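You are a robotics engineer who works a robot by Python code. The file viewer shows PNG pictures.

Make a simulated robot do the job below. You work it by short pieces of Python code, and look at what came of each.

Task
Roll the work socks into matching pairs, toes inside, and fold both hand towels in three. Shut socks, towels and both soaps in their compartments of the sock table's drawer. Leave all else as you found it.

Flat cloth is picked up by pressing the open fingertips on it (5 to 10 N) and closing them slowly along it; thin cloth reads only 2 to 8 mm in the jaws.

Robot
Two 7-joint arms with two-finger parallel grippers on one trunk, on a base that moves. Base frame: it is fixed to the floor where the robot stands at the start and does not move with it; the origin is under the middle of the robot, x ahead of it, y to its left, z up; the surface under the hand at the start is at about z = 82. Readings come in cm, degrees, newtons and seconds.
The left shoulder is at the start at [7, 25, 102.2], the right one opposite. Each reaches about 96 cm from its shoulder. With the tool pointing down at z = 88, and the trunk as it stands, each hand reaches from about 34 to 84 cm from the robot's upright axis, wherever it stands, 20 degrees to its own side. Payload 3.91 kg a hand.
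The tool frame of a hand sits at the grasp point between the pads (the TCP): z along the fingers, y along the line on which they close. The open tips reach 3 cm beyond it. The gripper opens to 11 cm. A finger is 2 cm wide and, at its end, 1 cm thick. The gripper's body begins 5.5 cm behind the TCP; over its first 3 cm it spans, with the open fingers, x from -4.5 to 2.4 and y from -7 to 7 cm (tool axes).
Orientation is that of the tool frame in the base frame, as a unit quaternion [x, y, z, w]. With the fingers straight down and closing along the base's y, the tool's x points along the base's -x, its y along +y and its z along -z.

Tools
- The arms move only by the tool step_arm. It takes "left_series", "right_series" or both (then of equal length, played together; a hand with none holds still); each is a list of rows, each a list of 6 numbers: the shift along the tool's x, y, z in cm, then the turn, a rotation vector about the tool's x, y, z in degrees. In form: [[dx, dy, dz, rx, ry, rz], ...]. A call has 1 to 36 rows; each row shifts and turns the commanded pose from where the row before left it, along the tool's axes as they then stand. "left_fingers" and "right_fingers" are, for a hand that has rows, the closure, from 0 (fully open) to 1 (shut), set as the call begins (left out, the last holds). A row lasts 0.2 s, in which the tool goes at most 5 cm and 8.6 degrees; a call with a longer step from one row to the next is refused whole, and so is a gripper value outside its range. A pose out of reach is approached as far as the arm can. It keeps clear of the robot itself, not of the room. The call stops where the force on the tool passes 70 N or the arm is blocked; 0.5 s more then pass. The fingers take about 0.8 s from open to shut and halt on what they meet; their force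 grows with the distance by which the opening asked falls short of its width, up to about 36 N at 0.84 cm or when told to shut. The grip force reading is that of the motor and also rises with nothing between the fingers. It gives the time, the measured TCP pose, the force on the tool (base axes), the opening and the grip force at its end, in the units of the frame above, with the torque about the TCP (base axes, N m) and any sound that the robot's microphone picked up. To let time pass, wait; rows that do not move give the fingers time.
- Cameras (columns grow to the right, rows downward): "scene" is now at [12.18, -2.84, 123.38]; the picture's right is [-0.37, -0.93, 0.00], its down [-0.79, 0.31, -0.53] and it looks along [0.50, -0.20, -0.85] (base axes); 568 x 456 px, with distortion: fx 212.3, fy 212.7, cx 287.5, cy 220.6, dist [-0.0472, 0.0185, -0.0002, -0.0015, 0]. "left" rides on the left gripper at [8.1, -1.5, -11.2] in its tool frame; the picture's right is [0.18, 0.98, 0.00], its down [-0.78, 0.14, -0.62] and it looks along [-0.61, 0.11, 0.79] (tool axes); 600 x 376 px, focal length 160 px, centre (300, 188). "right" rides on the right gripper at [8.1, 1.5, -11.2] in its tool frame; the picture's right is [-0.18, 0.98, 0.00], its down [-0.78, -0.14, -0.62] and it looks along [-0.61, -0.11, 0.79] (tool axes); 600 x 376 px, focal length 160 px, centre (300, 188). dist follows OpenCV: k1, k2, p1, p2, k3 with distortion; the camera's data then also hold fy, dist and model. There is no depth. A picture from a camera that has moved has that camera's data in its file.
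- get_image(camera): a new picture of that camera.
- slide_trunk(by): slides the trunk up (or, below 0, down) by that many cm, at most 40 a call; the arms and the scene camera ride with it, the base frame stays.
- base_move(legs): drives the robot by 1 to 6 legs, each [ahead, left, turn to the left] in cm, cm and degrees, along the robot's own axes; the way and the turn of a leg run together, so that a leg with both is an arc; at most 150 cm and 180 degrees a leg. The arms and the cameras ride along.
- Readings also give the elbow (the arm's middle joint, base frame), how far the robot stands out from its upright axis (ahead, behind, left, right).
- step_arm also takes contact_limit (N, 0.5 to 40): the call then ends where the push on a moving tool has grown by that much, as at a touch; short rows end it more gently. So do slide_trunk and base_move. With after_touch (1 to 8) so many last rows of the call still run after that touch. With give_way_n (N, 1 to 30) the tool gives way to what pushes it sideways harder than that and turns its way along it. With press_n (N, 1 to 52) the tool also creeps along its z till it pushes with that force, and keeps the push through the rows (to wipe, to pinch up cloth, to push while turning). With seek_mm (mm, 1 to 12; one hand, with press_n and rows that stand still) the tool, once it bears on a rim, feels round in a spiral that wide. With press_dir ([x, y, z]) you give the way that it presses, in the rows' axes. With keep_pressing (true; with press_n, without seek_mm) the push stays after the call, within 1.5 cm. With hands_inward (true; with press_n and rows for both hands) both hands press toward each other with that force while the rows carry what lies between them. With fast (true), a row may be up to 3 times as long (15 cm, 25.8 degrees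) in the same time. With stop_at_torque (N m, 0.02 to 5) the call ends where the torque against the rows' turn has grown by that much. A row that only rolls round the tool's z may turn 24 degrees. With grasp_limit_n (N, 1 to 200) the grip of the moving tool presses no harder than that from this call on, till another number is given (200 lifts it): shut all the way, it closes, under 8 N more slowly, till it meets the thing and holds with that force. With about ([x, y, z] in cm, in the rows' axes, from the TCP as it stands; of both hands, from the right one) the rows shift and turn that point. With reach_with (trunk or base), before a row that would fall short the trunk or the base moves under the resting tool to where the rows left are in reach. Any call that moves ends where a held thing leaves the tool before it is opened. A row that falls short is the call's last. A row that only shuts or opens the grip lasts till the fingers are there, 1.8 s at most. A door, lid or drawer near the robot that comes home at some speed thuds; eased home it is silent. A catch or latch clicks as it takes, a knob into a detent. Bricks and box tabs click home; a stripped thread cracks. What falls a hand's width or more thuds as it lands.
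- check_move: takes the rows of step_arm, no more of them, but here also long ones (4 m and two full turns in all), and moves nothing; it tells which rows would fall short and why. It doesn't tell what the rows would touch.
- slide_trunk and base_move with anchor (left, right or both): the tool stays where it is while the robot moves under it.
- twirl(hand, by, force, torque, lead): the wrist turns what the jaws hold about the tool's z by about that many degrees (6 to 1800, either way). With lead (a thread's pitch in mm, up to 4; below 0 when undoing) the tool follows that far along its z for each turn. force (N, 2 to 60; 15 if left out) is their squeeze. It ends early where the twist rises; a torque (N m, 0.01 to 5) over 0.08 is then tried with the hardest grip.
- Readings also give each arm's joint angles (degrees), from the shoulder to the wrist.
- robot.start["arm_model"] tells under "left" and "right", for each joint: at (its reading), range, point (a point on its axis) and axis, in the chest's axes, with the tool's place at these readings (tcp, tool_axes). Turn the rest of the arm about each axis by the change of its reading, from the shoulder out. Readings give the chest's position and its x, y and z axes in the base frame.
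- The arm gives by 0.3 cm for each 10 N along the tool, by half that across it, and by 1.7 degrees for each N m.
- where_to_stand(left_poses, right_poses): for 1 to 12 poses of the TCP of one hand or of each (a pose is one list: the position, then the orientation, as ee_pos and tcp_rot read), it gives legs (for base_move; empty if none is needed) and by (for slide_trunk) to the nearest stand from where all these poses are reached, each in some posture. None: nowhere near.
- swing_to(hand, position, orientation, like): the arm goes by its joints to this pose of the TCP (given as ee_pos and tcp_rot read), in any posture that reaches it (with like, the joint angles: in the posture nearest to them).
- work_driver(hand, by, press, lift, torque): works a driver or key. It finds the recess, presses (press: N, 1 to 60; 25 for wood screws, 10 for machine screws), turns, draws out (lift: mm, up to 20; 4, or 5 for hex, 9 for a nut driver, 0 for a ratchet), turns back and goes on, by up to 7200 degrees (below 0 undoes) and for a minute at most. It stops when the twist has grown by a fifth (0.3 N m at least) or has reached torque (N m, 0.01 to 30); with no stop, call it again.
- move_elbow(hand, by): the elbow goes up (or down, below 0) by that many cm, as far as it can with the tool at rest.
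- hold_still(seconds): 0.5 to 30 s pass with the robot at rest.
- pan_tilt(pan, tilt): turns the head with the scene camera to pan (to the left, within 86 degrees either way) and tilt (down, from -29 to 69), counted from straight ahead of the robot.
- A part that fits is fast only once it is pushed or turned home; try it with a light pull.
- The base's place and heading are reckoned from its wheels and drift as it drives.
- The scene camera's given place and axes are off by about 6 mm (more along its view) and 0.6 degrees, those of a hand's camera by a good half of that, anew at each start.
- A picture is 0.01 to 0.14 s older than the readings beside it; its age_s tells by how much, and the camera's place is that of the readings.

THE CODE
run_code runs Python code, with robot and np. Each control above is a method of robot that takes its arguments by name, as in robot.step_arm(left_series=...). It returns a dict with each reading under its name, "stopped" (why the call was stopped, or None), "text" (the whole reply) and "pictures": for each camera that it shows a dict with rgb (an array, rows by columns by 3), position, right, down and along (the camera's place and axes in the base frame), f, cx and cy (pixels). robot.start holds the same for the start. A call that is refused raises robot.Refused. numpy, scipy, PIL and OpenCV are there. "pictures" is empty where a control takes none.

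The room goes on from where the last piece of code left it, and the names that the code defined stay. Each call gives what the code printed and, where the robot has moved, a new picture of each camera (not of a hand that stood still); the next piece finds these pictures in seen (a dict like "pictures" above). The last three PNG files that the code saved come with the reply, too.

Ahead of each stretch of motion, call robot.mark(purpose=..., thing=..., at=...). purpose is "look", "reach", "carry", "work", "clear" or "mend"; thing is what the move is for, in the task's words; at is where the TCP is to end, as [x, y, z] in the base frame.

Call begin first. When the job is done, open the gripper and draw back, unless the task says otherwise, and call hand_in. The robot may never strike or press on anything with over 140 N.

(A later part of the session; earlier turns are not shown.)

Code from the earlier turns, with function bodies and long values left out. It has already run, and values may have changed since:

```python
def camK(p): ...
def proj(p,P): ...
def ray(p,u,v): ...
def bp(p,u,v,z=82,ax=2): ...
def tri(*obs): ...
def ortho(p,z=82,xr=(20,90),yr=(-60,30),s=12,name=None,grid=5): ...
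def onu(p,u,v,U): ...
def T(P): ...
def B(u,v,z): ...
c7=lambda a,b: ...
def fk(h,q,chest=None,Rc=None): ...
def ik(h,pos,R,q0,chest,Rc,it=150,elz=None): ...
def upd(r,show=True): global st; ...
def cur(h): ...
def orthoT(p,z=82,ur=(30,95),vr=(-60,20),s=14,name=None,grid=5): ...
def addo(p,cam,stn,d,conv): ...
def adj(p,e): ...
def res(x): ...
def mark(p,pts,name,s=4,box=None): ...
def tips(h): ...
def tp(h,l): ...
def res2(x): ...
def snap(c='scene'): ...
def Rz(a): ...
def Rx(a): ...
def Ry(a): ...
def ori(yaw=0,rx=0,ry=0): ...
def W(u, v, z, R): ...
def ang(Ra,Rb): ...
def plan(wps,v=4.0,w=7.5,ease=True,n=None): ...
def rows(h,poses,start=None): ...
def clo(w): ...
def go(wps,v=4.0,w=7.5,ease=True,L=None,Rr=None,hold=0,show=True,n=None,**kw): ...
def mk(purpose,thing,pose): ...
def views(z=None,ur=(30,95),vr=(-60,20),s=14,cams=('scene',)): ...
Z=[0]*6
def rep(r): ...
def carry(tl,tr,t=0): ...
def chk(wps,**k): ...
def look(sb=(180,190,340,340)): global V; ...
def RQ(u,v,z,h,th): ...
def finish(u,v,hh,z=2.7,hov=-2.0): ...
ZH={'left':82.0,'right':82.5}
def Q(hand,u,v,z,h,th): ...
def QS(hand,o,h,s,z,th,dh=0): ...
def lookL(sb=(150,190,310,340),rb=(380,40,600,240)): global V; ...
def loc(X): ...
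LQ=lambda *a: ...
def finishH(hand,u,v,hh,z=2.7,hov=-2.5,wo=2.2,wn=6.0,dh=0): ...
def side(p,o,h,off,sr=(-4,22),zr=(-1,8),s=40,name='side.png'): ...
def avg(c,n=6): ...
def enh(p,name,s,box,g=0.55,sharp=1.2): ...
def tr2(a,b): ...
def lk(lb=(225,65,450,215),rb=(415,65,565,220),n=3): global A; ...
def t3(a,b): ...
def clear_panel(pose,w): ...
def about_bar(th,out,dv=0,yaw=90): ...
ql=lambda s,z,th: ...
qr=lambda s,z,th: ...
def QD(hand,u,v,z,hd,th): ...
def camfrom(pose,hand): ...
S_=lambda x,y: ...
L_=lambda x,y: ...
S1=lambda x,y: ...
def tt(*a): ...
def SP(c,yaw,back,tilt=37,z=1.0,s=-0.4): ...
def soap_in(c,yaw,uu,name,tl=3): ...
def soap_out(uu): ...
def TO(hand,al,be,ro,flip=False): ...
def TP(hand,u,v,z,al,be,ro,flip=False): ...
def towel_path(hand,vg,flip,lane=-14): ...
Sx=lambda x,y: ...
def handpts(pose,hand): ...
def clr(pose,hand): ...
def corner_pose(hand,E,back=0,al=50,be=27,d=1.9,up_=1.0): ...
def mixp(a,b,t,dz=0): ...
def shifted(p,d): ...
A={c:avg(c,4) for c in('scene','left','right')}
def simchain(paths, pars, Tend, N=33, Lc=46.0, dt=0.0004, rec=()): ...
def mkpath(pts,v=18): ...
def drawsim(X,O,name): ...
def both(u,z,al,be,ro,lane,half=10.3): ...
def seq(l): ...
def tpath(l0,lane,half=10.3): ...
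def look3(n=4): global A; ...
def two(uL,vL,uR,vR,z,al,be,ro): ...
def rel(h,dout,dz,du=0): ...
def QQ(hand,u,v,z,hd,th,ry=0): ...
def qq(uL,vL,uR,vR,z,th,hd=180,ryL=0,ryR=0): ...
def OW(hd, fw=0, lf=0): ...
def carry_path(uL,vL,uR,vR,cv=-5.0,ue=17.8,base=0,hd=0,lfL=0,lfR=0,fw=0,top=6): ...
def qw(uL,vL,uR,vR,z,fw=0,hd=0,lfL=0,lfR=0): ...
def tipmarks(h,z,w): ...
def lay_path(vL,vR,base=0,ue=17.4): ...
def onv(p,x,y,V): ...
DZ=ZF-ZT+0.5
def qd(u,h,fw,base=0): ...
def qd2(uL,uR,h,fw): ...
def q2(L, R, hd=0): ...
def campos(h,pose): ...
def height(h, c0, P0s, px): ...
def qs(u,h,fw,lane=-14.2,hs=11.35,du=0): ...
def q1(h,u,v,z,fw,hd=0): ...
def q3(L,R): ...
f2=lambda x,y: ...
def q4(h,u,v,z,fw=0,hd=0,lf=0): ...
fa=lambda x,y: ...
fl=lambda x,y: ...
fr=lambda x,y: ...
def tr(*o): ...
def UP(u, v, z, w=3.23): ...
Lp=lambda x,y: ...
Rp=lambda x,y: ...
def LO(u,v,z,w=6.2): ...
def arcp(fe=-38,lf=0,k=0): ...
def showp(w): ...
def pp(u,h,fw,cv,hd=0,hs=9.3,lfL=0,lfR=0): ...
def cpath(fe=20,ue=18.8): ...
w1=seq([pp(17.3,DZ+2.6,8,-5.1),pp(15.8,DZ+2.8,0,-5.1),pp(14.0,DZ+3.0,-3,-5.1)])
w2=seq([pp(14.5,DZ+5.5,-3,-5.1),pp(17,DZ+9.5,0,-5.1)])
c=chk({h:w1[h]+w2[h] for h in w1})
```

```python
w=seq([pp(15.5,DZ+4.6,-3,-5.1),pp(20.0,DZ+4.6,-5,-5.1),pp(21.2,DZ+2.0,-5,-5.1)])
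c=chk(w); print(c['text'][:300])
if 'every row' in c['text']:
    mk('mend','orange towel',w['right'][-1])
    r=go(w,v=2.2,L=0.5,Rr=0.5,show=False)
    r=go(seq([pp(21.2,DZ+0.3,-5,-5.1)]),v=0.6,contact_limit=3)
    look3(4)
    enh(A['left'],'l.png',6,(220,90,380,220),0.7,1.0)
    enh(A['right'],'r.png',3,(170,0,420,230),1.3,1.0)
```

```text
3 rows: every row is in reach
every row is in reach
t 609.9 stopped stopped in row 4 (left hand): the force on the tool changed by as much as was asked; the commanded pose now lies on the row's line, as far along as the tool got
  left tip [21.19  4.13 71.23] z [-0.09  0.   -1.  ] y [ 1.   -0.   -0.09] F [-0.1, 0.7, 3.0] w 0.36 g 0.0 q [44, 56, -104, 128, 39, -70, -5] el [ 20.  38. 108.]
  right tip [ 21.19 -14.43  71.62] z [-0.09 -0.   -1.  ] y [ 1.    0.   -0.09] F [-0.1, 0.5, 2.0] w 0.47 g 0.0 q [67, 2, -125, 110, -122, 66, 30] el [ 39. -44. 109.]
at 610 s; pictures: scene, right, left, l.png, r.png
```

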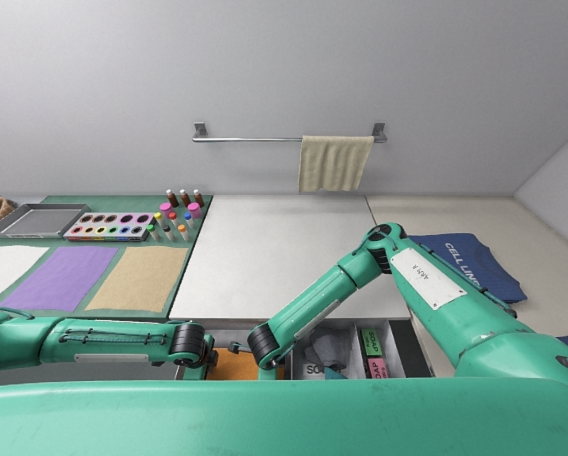

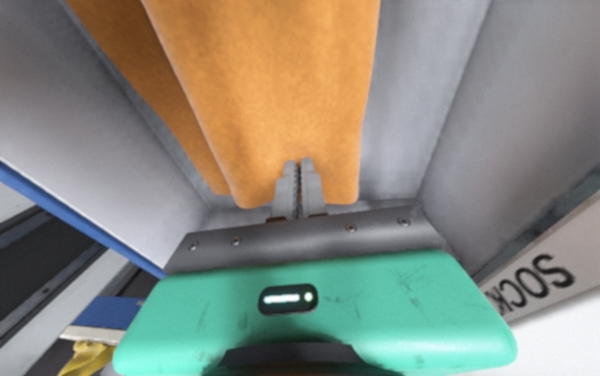

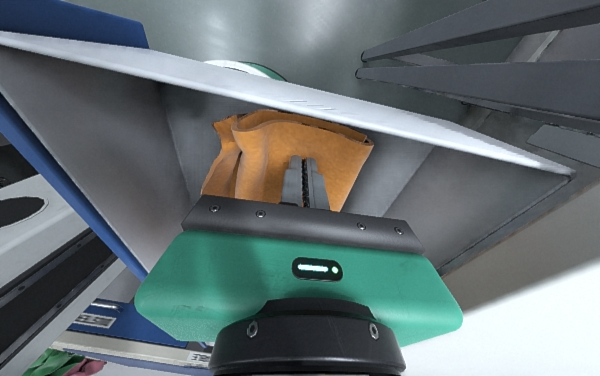

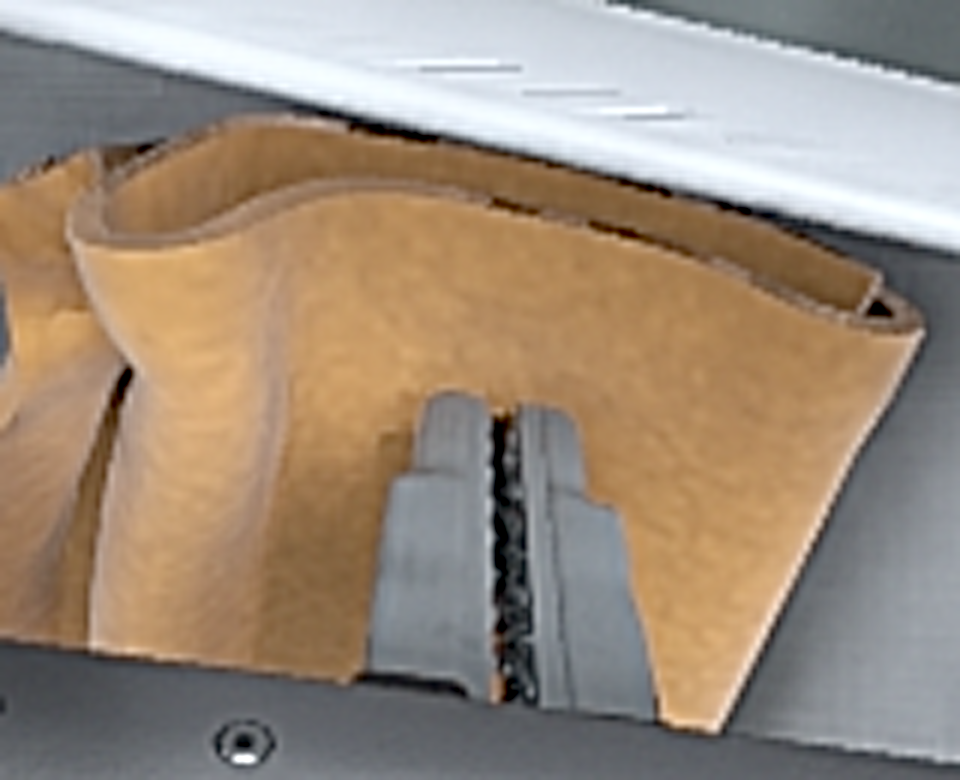

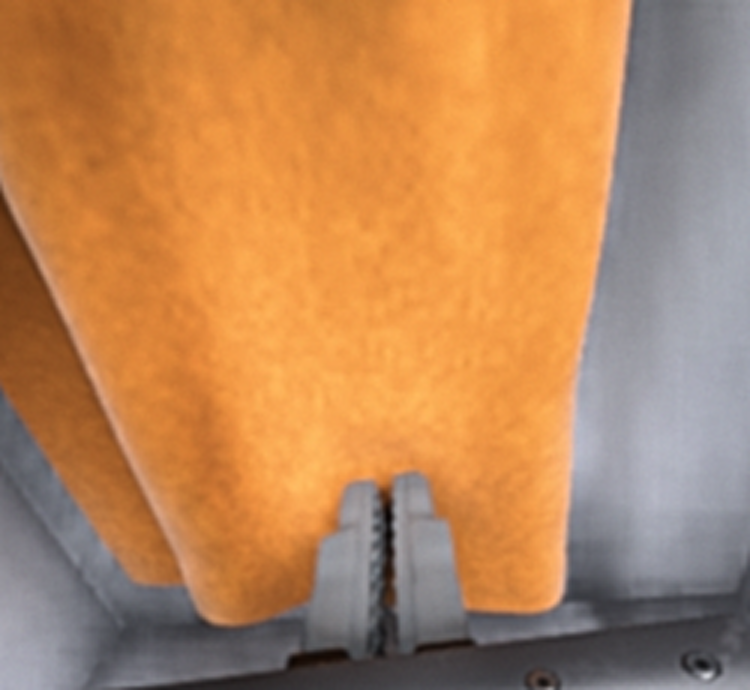

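```python
for z in (70,71,72):
    print(z,'R',[T(bp(A['right'],170+x/3,y/3,z)).round(1)[:2] for x,y in ((200,610),(0,180),(135,580),(0,385),(563,600),(580,370),(630,5))])
    print('   L',[T(bp(A['left'],220+x/6,90+y/6,z)).round(1)[:2] for x,y in ((70,230),(92,640),(920,330),(720,730),(880,272))])
enh(A['left'],'l.png',5,(185,95,385,215),0.7,1.0)
enh(A['right'],'r.png',3,(40,0,420,230),1.1,1.0)
orthoT(A['left'],70.8,(6,36),(-22,12),26,'o.png')
```

```text
70 R [array([ 11.1, -19.8]), array([12.4, -4.5]), array([  8.9, -17.8]), array([ 8.6, -9.2]), array([ 27.1, -20.7]), array([ 27.2, -11.5]), array([27.7, -4.4])]
   L [array([13.8,  5.9]), array([13.6, -3.3]), array([27.8,  7.2]), array([27.7, -2.4]), array([26.8,  7.9])]
71 R [array([ 12. , -18.9]), array([13.2, -4.6]), array([  9.9, -17. ]), array([ 9.6, -9. ]), array([ 26.8, -19.8]), array([ 27. , -11.2]), array([27.5, -4.6])]
   L [array([14.3,  6.3]), array([14. , -2.3]), array([27.4,  7.5]), array([27.3, -1.4]), array([26.4,  8.2])]
72 R [array([ 12.8, -18.1]), array([13.9, -4.7]), array([ 10.9, -16.3]), array([10.7, -8.8]), array([ 26.6, -18.8]), array([ 26.7, -10.9]), array([27.2, -4.7])]
   L [array([14.7,  6.7]), array([14.5, -1.3]), array([26.9,  7.8]), array([26.8, -0.5]), array([26. ,  8.5])]
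at 610 s; pictures: l.png, r.png, o.png
```

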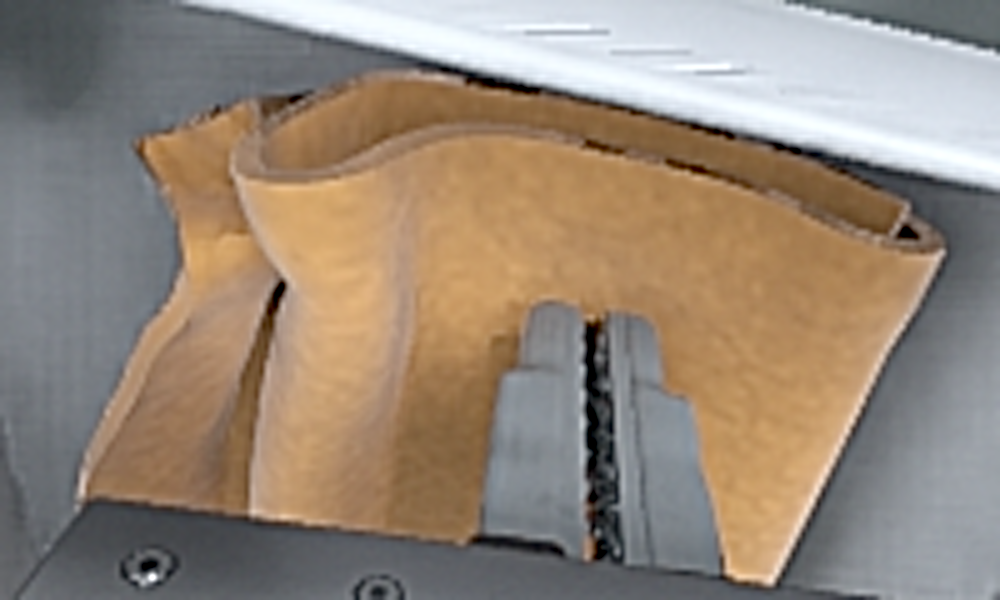

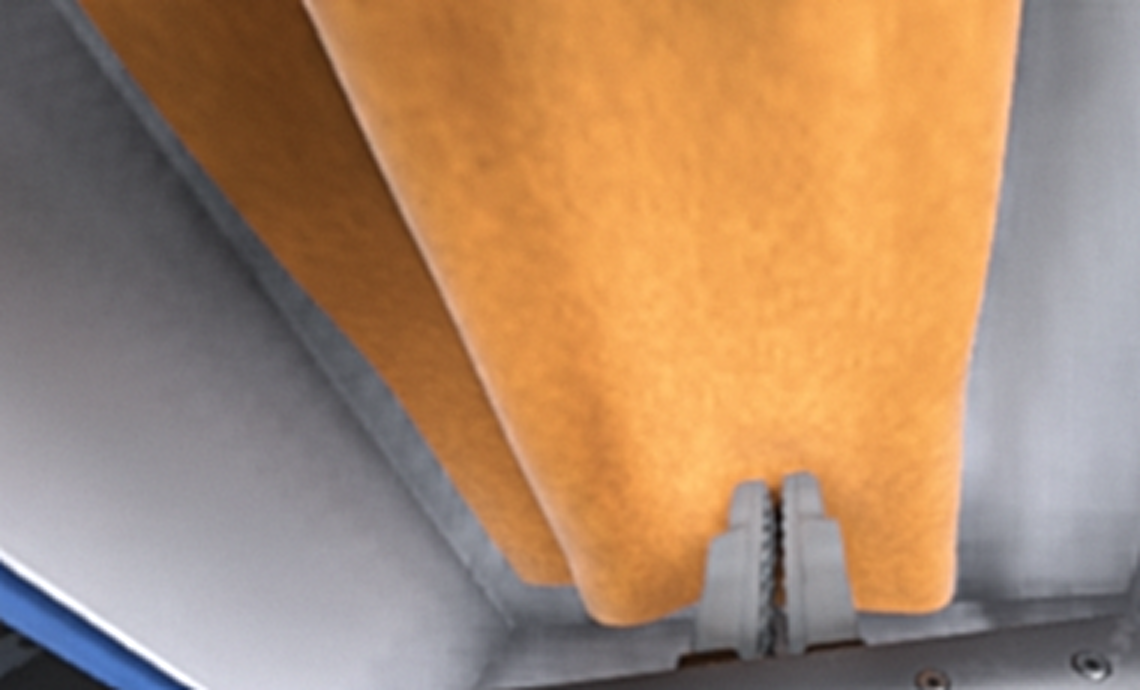

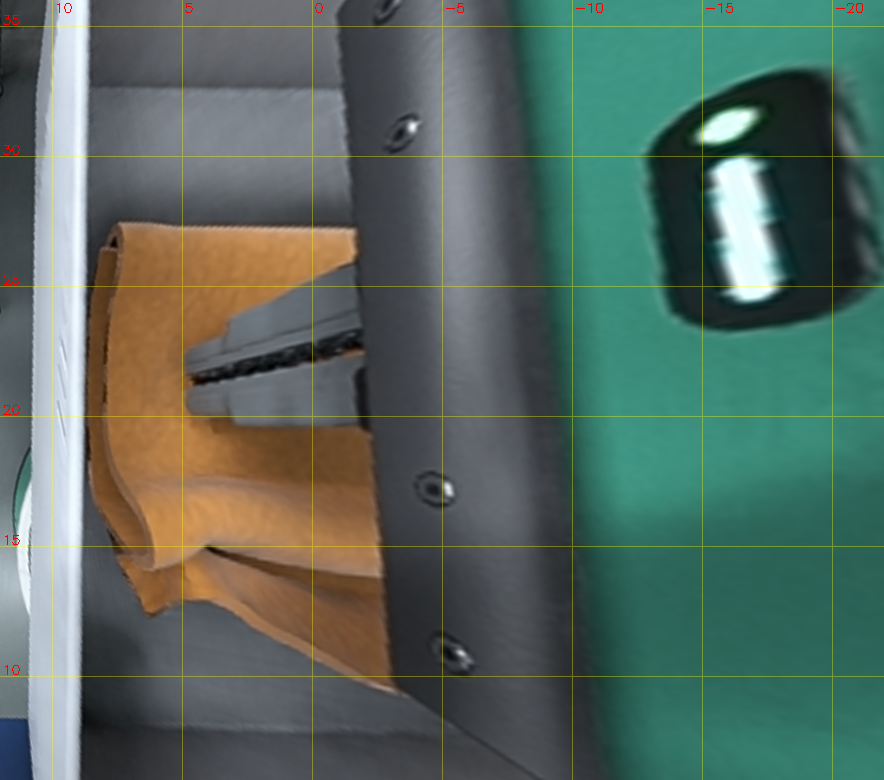

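```python
hL=cur('left'); hR=cur('right')
zl=T(hL[0]+3*hL[1][:,2])[2]-ZH['left']-DZ; zr=T(hR[0]+3*hR[1][:,2])[2]-ZH['right']-DZ; print(zl,zr)
w={'left':[q4('left',24.8,4.2,DZ+zl-0.08,1)],'right':[q4('right',25.0,-14.4,DZ+zr-0.1,1)]}
w2={'left':[q4('left',24.3,4.2,DZ+3.6,0),q4('left',19.9,3.4,DZ+4.0,0)],'right':[q4('right',24.3,-14.4,DZ+3.6,0),q4('right',18.4,-14.9,DZ+4.0,0)]}
c=chk({h:w[h]+w2[h] for h in w}); print(c['text'][:300])
if 'every row' in c['text']:
    mk('mend','orange towel',w2['right'][-1])
    r=go(w,v=1.2,contact_limit=10)
    r=go({h:w2[h][:1] for h in w2},v=2,show=False,ease=False)
    r=go({h:w2[h][1:] for h in w2},v=2.5,L=4.6,Rr=4.6)
    look3(5)
    enh(A['left'],'l.png',5,(200,80,400,215),0.7,1.0)
    enh(A['right'],'r.png',3,(140,0,440,230),1.1,1.0)
```

```text
1.181535717354933 1.0715872420262684
4 rows: every row is in reach
every row is in reach
t 611.8 stopped None
  left tip [24.72  4.23 71.17] z [ 0.01 -0.   -1.  ] y [ 1.   -0.01  0.01] F [-1.5, -0.1, 3.3] w 0.36 g 0.0 q [45, 56, -103, 126, 35, -69, -6] el [ 20.  38. 108.]
  right tip [ 24.98 -14.39  71.59] z [ 0.02  0.   -1.  ] y [ 1.   -0.01  0.02] F [-0.5, -0.2, 2.6] w 0.47 g 0.0 q [68, 3, -125, 109, -126, 67, 31] el [ 40. -44. 110.]
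t 613.9 stopped None
  left tip [19.95  3.36 74.07] z [ 0.   -0.01 -1.  ] y [1. 0. 0.] F [-0.1, 0.2, -0.1] w 4.6 g 0.0 q [42, 57, -104, 135, 31, -74, 0] el [ 18.  39. 108.]
  right tip [ 18.39 -14.9   74.59] z [-0.  0. -1.] y [ 1.  0. -0.] F [-0.1, 0.3, 0.4] w 4.64 g 0.0 q [67, 0, -125, 118, -128, 73, 40] el [ 39. -43. 109.]
at 614 s; pictures: scene, right, left, l.png, r.png
```

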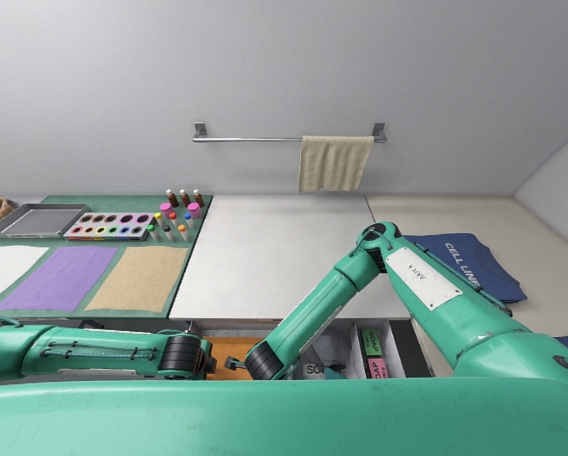

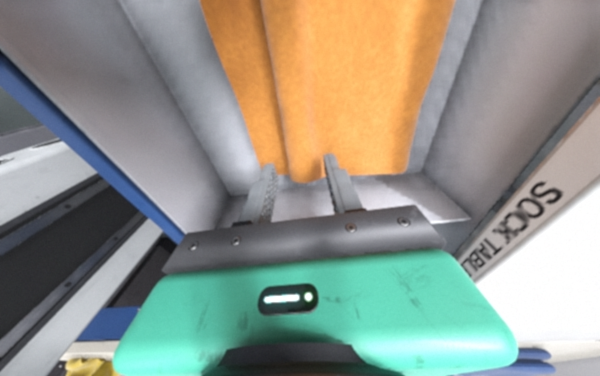

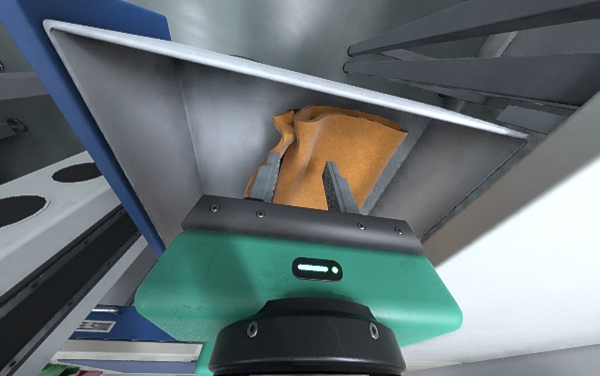

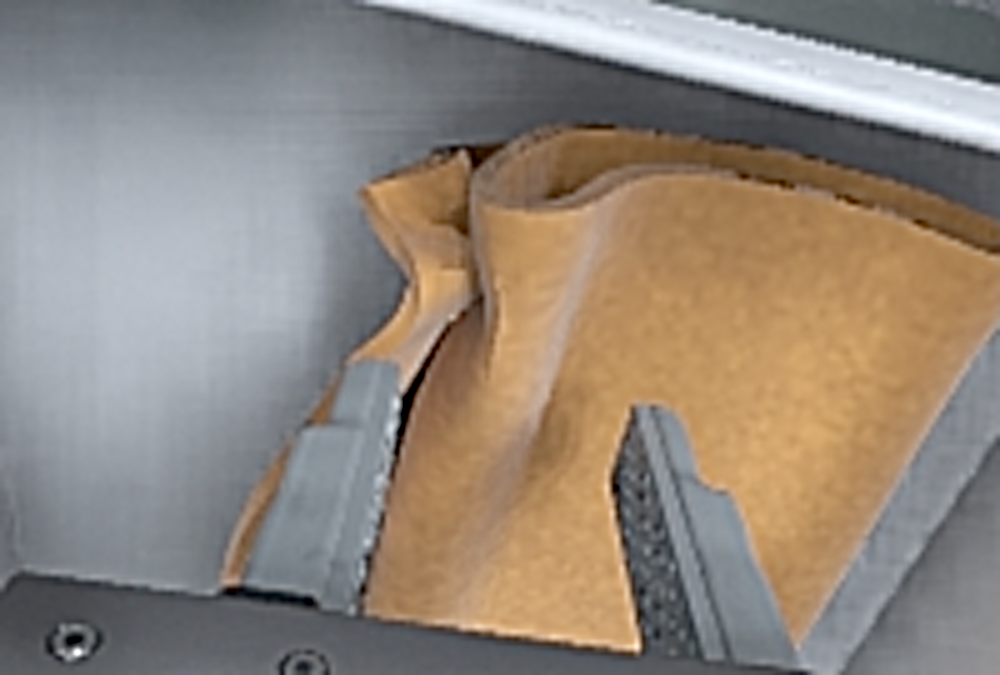

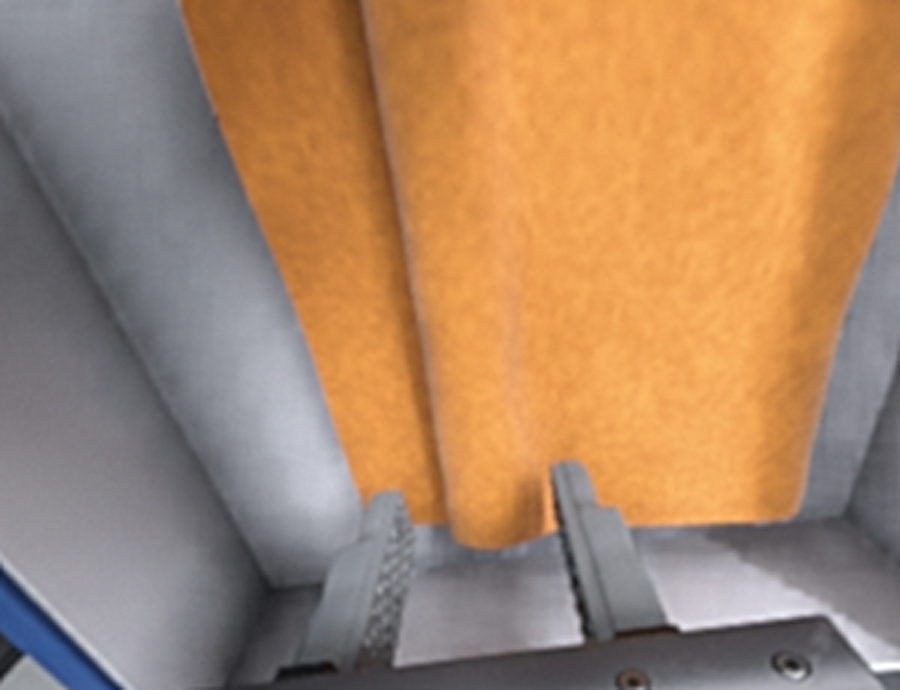

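```python
for z in (70.2,71.2,72.2):
    print(z,'R crease',[T(bp(A['right'],140+x/3,y/3,z)).round(1)[:2] for x,y in ((452,535),(440,450),(410,260),(368,20))],'back',[T(bp(A['right'],140+x/3,y/3,z)).round(1)[:2] for x,y in ((543,525),(512,330))])
    print('    flap',[T(bp(A['right'],140+x/3,y/3,z)).round(1)[:2] for x,y in ((360,500),(335,430),(290,290),(182,10))],'rear',[T(bp(A['right'],140+x/3,y/3,z)).round(1)[:2] for x,y in ((800,510),(835,340))])
    print('   L crease',[T(bp(A['left'],200+x/5,80+y/5,z)).round(1)[:2] for x,y in ((472,190),(470,310),(420,380),(368,600))],'back',[T(bp(A['left'],200+x/5,80+y/5,z)).round(1)[:2] for x,y in ((605,220),(550,400))],'flap',[T(bp(A['left'],200+x/5,80+y/5,z)).round(1)[:2] for x,y in ((362,190),(410,285),(350,360),(225,570))])
```

```text
70.2 R crease [array([ 16.3, -18.8]), array([ 16.7, -14.7]), array([17.2, -8.3]), array([17.5, -3.1])] back [array([ 20.4, -19. ]), array([ 20.1, -10.8])]
    flap [array([ 12.8, -16.3]), array([ 12.9, -13.2]), array([13.1, -8.4]), array([13. , -2.1])] rear [array([ 31.4, -20.1]), array([ 31.1, -13.1])]
   L crease [array([18.7,  6.7]), array([19.1,  4. ]), array([18.1,  2. ]), array([17.5, -5.6])] back [array([21.7,  6.6]), array([21.4,  2.1])] flap [array([16.4,  6.3]), array([17.6,  4.4]), array([16.4,  2.3]), array([13.2, -5.2])]
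71.2 R crease [array([ 16.5, -18.1]), array([ 16.9, -14.3]), array([17.4, -8.2]), array([17.7, -3.3])] back [array([ 20.4, -18.3]), array([ 20.1, -10.6])]
    flap [array([ 13.2, -15.8]), array([ 13.3, -12.8]), array([13.5, -8.3]), array([13.4, -2.4])] rear [array([ 30.8, -19.4]), array([ 30.5, -12.8])]
   L crease [array([18.7,  6.9]), array([19. ,  4.4]), array([18.1,  2.5]), array([17.5, -4.7])] back [array([21.5,  6.9]), array([21.3,  2.6])] flap [array([16.5,  6.5]), array([17.6,  4.8]), array([16.5,  2.8]), array([13.5, -4.3])]
72.2 R crease [array([ 16.7, -17.5]), array([ 17.1, -13.8]), array([17.5, -8.1]), array([17.8, -3.5])] back [array([ 20.3, -17.6]), array([ 20.1, -10.4])]
    flap [array([ 13.6, -15.3]), array([ 13.7, -12.5]), array([13.9, -8.2]), array([13.8, -2.7])] rear [array([ 30.1, -18.6]), array([ 29.8, -12.4])]
   L crease [array([18.6,  7.2]), array([19. ,  4.9]), array([18.2,  3.1]), array([17.6, -3.7])] back [array([21.3,  7.1]), array([21.1,  3.1])] flap [array([16.6,  6.8]), array([17.7,  5.2]), array([16.6,  3.3]), array([13.8, -3.4])]
at 614 s; pictures: none, as the robot has not moved
```

```python
w={'left':[q4('left',19.85,2.3,DZ+2.6,0),q4('left',19.85,2.3,DZ+1.3,0)],'right':[q4('right',18.65,-15.4,DZ+2.6,0),q4('right',18.65,-15.4,DZ+1.2,0)]}
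r=go(w,v=1.2,contact_limit=5)
r=upd(robot.step_arm(left_series=[Z]*8,right_series=[Z]*8,press_n=4,left_fingers=1.0,right_fingers=1.0,grasp_limit_n=12))
look3(5)
enh(A['left'],'l.png',5,(200,80,400,215),0.7,1.0)
enh(A['right'],'r.png',3,(140,0,440,230),1.1,1.0)
```

```text
t 616.4 stopped None
  left tip [19.89  2.33 71.3 ] z [ 0.  0. -1.] y [1. 0. 0.] F [-0.4, 0.5, 2.2] w 4.6 g 0.1 q [41, 54, -106, 130, 29, -73, 1] el [ 19.  37. 106.]
  right tip [ 18.64 -15.4   71.78] z [-0.  0. -1.] y [ 1.  0. -0.] F [-0.5, 0.1, 0.8] w 4.64 g 0.1 q [65, 1, -127, 114, -130, 71, 39] el [ 39. -43. 107.]
t 620.9 stopped None
  left tip [19.96  2.3  71.17] z [ 0.    0.01 -1.  ] y [1. 0. 0.] F [0.0, -0.3, 4.9] w 1.48 g 10.2 q [41, 54, -105, 130, 29, -73, 1] el [ 19.  37. 106.]
  right tip [ 18.68 -15.38  71.47] z [-0. -0. -1.] y [ 1.  0. -0.] F [0.4, 0.9, 4.1] w 1.06 g 10.6 q [65, 1, -127, 114, -131, 70, 39] el [ 39. -43. 107.]
at 621 s; pictures: scene, right, left, l.png, r.png
```

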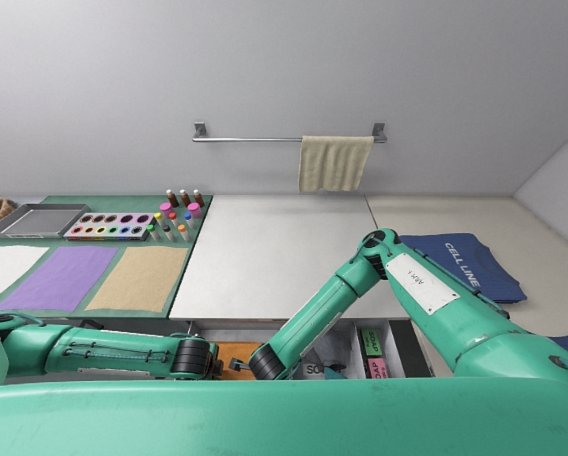

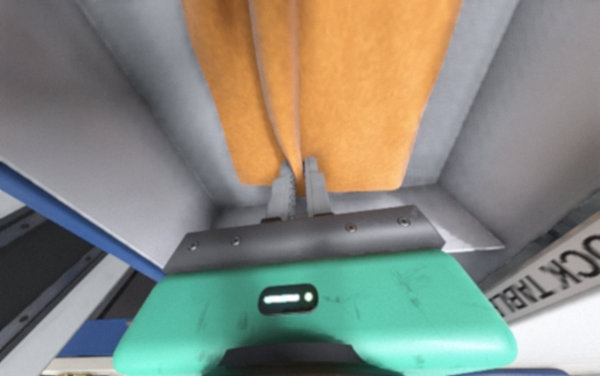

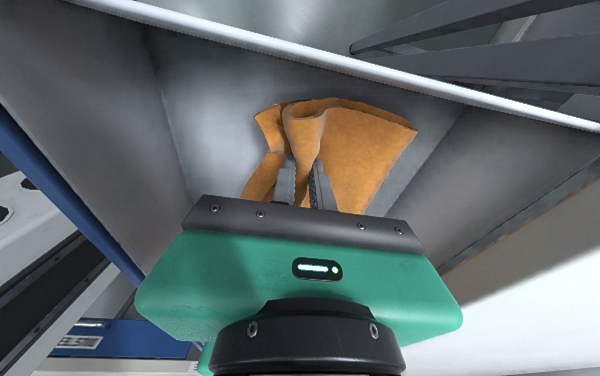

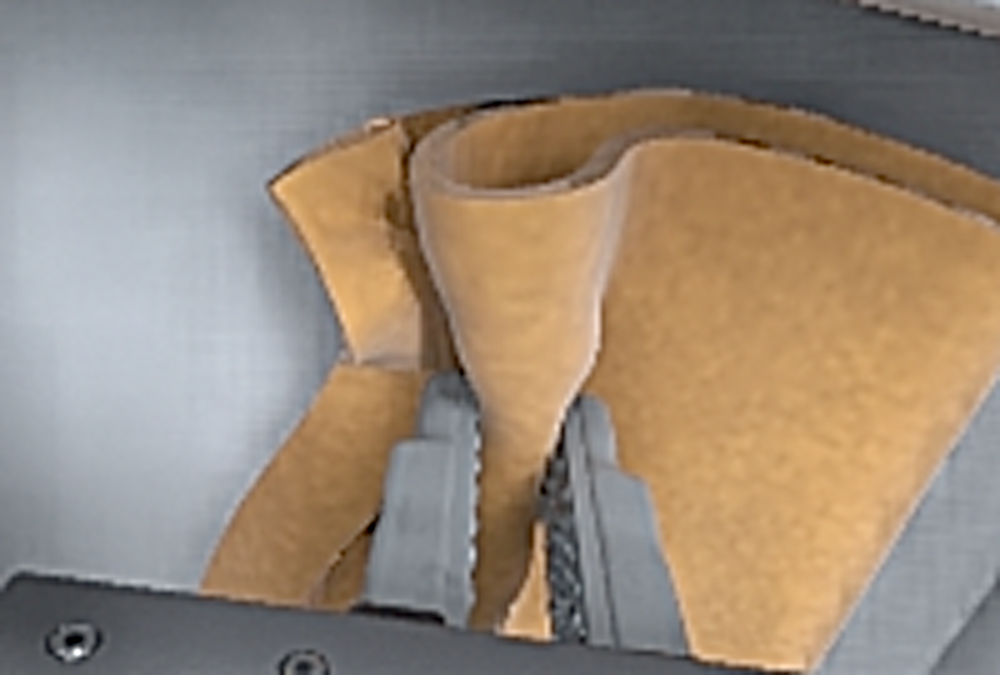

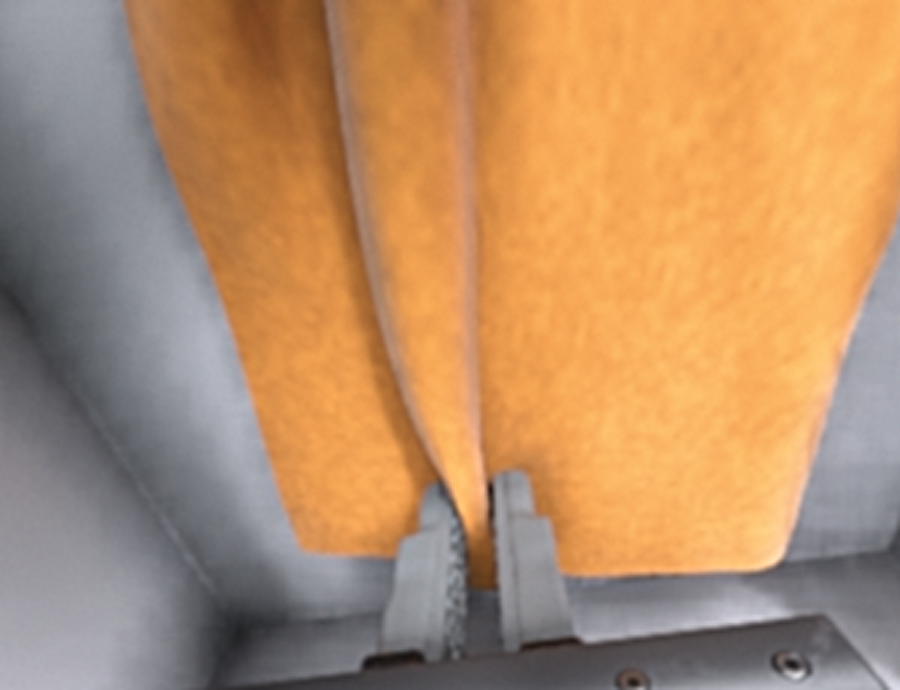

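```python
def meas(tag):
    for z in (70.2,):
        pass
print('flap R',[T(bp(A['right'],140+x/3,y/3,70.2)).round(1)[:2] for x,y in ((300,548),(240,370),(160,140),(125,5))],'rear',[T(bp(A['right'],140+x/3,y/3,70.9)).round(1)[:2] for x,y in ((785,560),(835,370))])
w={'left':[q4('left',19.9,2.3,DZ+5.0,3)],'right':[q4('right',18.6,-15.4,DZ+5.0,3)]}
r=go(w,v=1.5)
look3(5)
enh(A['left'],'l.png',5,(200,80,400,215),0.7,1.0)
enh(A['right'],'r.png',3,(140,0,440,230),1.1,1.0)
```

```text
flap R [array([ 11.4, -16.8]), array([ 12.3, -10.3]), array([12.9, -5.2]), array([13.4, -3.2])] rear [array([ 29.2, -20. ]), array([ 29.2, -13.1])]
t 622.2 stopped None
  left tip [19.88  2.32 74.92] z [ 0.05 -0.   -1.  ] y [ 1.   -0.    0.05] F [-0.4, 0.2, -0.2] w 1.41 g 9.6 q [42, 56, -104, 136, 27, -77, 3] el [ 19.  38. 107.]
  right tip [ 18.58 -15.46  75.41] z [ 0.05 -0.   -1.  ] y [1.   0.   0.05] F [-0.2, 0.7, 0.3] w 0.89 g 15.6 q [68, 0, -125, 120, -131, 76, 42] el [ 40. -43. 109.]
at 622 s; pictures: scene, right, left, l.png, r.png
```

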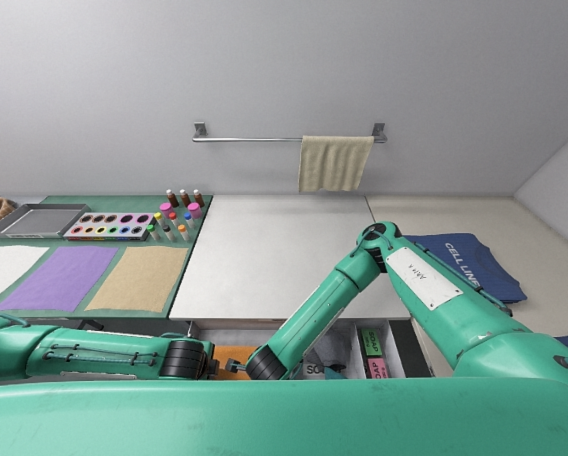

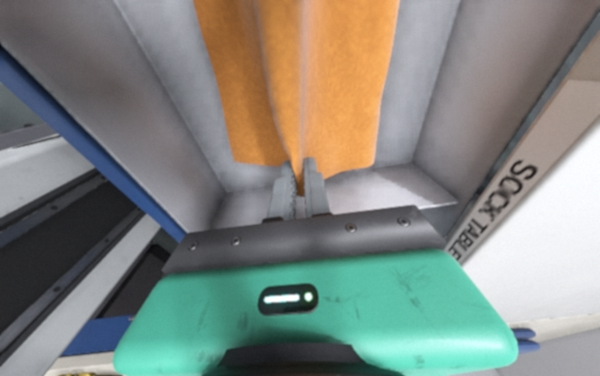

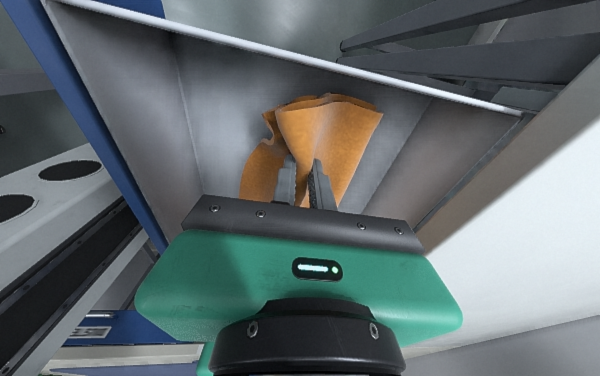

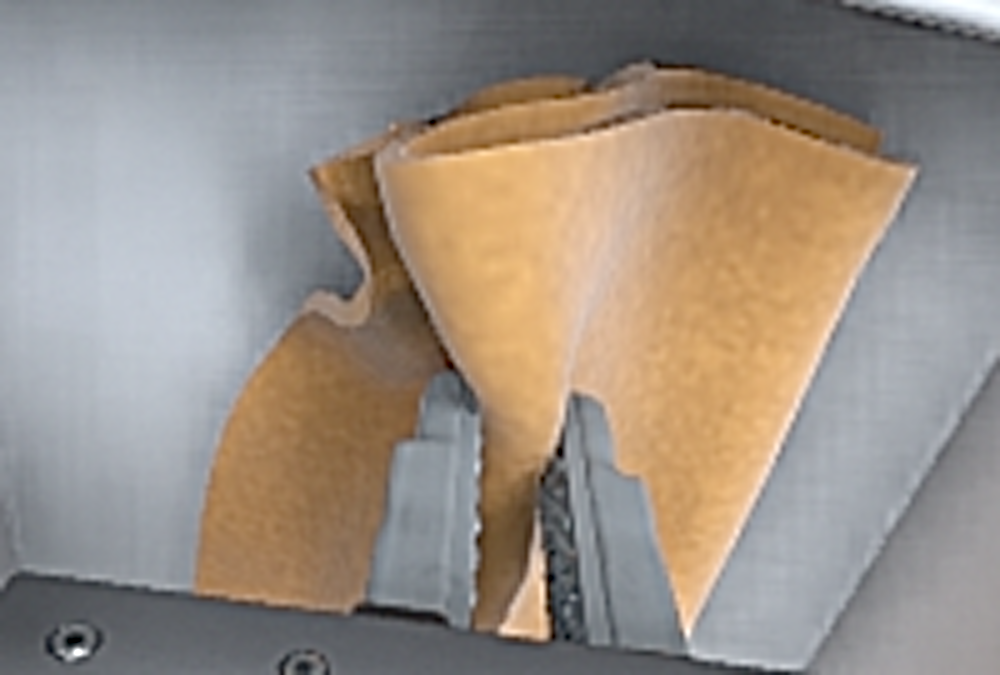

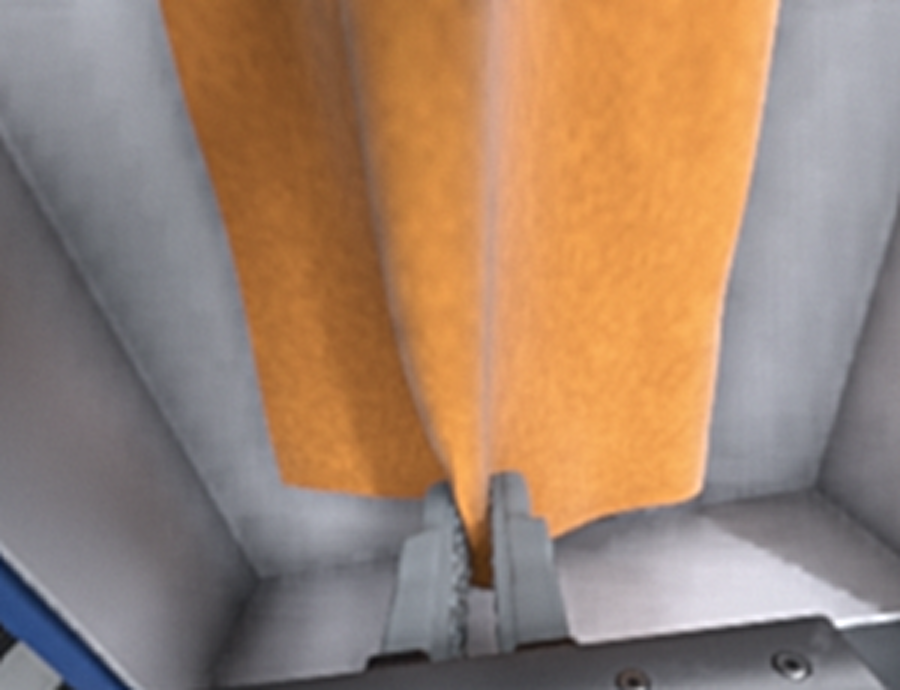

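```python
print('flap R',[T(bp(A['right'],140+x/3,y/3,70.2)).round(1)[:2] for x,y in ((283,483),(250,340),(205,160),(163,5))],'rear',[T(bp(A['right'],140+x/3,y/3,70.9)).round(1)[:2] for x,y in ((703,490),(720,300),(778,5))])
print('flap L',[T(bp(A['left'],200+x/5,80+y/5,70.4)).round(1)[:2] for x,y in ((312,175),(305,305),(225,425),(196,585))],'rear',[T(bp(A['left'],200+x/5,80+y/5,70.9)).round(1)[:2] for x,y in ((917,170),(810,390),(700,630),(882,130))])
```

```text
flap R [array([ 10.2, -15.7]), array([ 11.4, -10.2]), array([12.4, -5.4]), array([12.9, -2.4])] rear [array([ 28. , -19.4]), array([ 27.8, -11.9]), array([28.4, -5.2])]
flap L [array([15.4,  5.2]), array([15.3,  2.2]), array([13.4, -1.4]), array([12.3, -7.2])] rear [array([28.3,  7.6]), array([28.2,  2.2]), array([28.3, -6.6]), array([27.2,  8.2])]
at 622 s; pictures: none, as the robot has not moved
```

```python
w={'left':[q4('left',22.3,2.3,DZ+8.0,2),q4('left',24.3,2.3,DZ+10.3,0)],'right':[q4('right',21.3,-15.4,DZ+8.3,2),q4('right',23.8,-15.4,DZ+11.3,0)]}
c=chk(w); print(c['text'][:300])
if 'every row' in c['text']:
    r=go(w,v=1.6)
    look3(5)
    enh(A['left'],'l.png',6,(220,70,380,205),0.7,1.0)
    enh(A['right'],'r.png',3,(140,0,440,230),1.1,1.0)
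    enh(A['scene'],'s.png',7,(170,290,320,400),0.8,0.8)
```

```text
3 rows: every row is in reach
every row is in reach
t 623.9 stopped None
  left tip [24.23  2.34 80.38] z [ 0. -0. -1.] y [ 1. -0.  0.] F [-0.4, 0.4, -0.3] w 1.41 g 10.0 q [50, 57, -98, 139, 43, -80, -2] el [ 21.  38. 110.]
  right tip [ 23.78 -15.38  81.93] z [ 0.01 -0.   -1.  ] y [1.   0.   0.01] F [-0.4, 0.5, 0.1] w 0.89 g 15.4 q [77, 5, -118, 122, -118, 74, 34] el [ 42. -46. 115.]
at 624 s; pictures: scene, right, left, l.png, r.png, s.png
```

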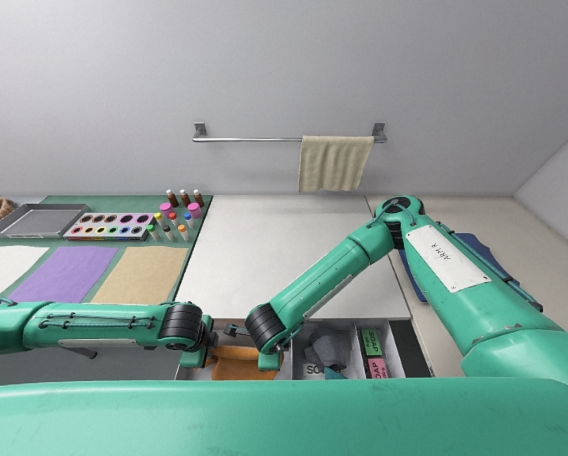

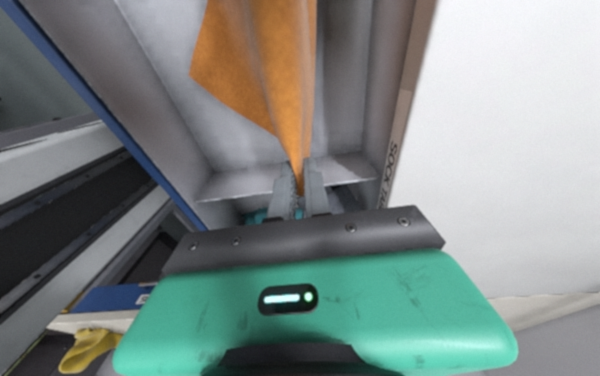

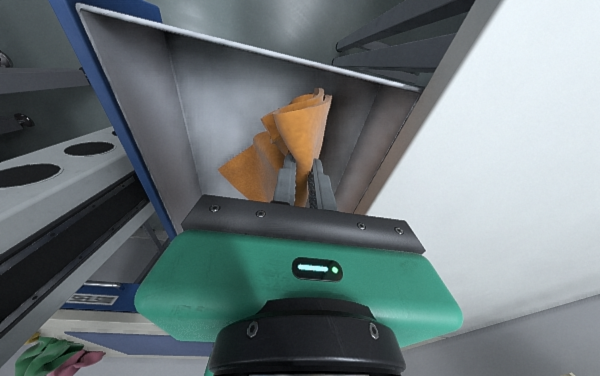

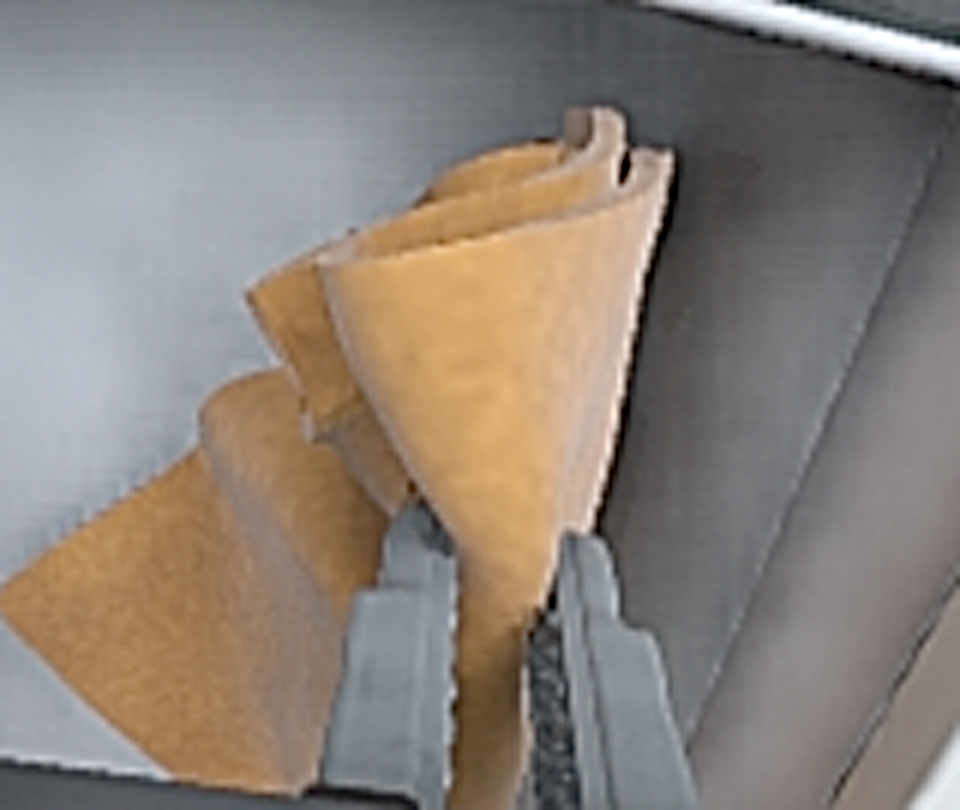

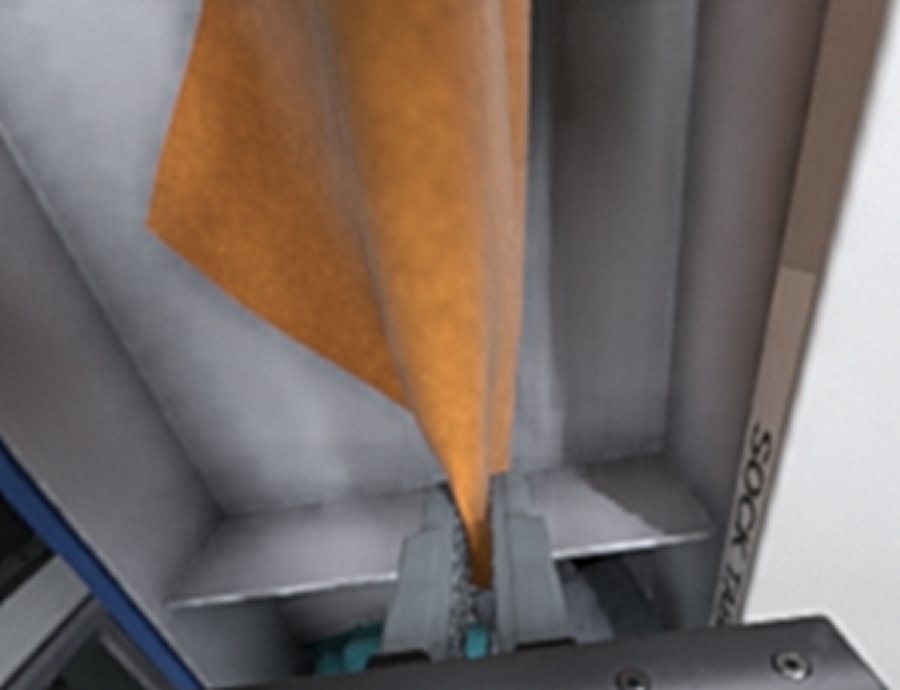

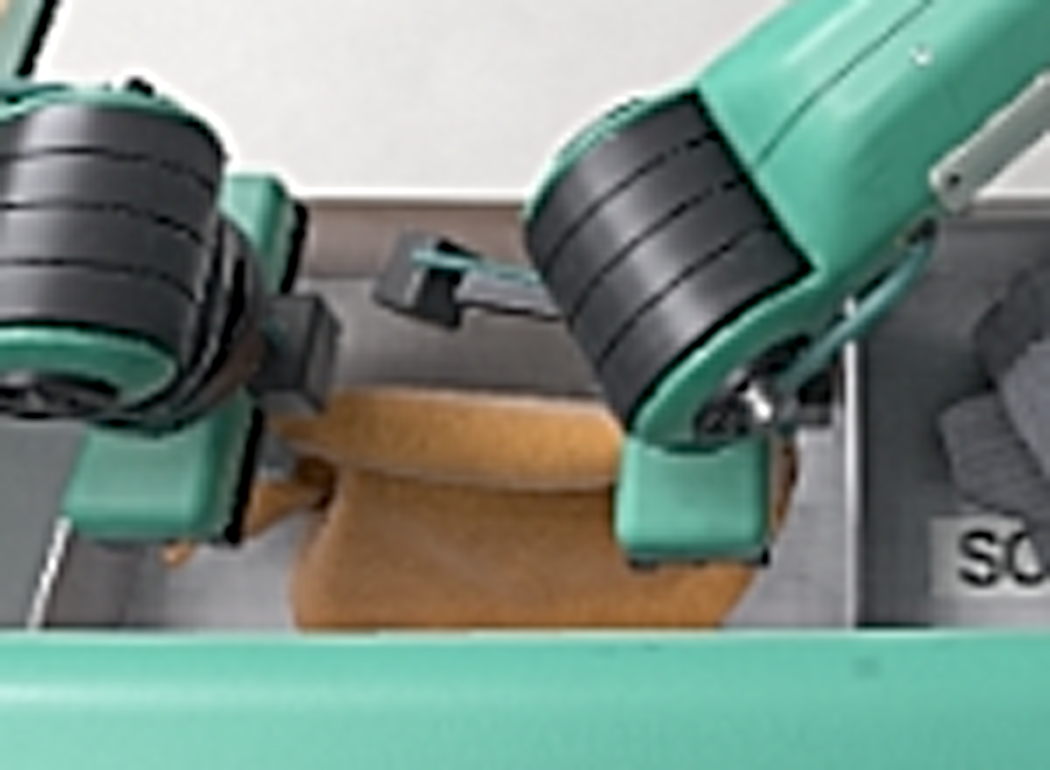

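```python
print('corner R',T(bp(A['right'],140+148/3,225/3,70.1)).round(1),'side',T(bp(A['right'],140+412/3,412/3,70.1)).round(1),'front',T(bp(A['right'],140+203/3,2/3,70.1)).round(1),'rear',[T(bp(A['right'],140+x/3,y/3,71)).round(1)[:2] for x,y in ((510,470),(527,200),(530,5))])
print('corner L',T(bp(A['left'],220-5/6,70+603/6,70.1)).round(1),'front',T(bp(A['left'],220+200/6,70+450/6,70.1)).round(1),T(bp(A['left'],220+205/6,70+405/6,71.5)).round(1))
P,e=tri((A['left'],220+248/6,70+297/6),(A['scene'],170+170/7,290+562/7)); print('left corner',T(P).round(1),e)
enh(A['right'],'r.png',2,(0,0,600,376),0.8,1.0)
enh(A['left'],'l.png',4,(170,50,420,230),0.7,1.0)
```

```text
corner R [10.8 -6.  70.1] side [ 19.9 -16.   70.1] front [16.5 -0.5 70.1] rear [array([ 24.6, -19.8]), array([27., -8.]), array([27.7, -2.8])]
corner L [11.2 -7.2 70.1] front [17.2 -1.2 70.1] [17.7  0.6 71.5]
left corner [20.   5.7 79.4] [0.04, 0.04]
at 624 s; pictures: r.png, l.png
```

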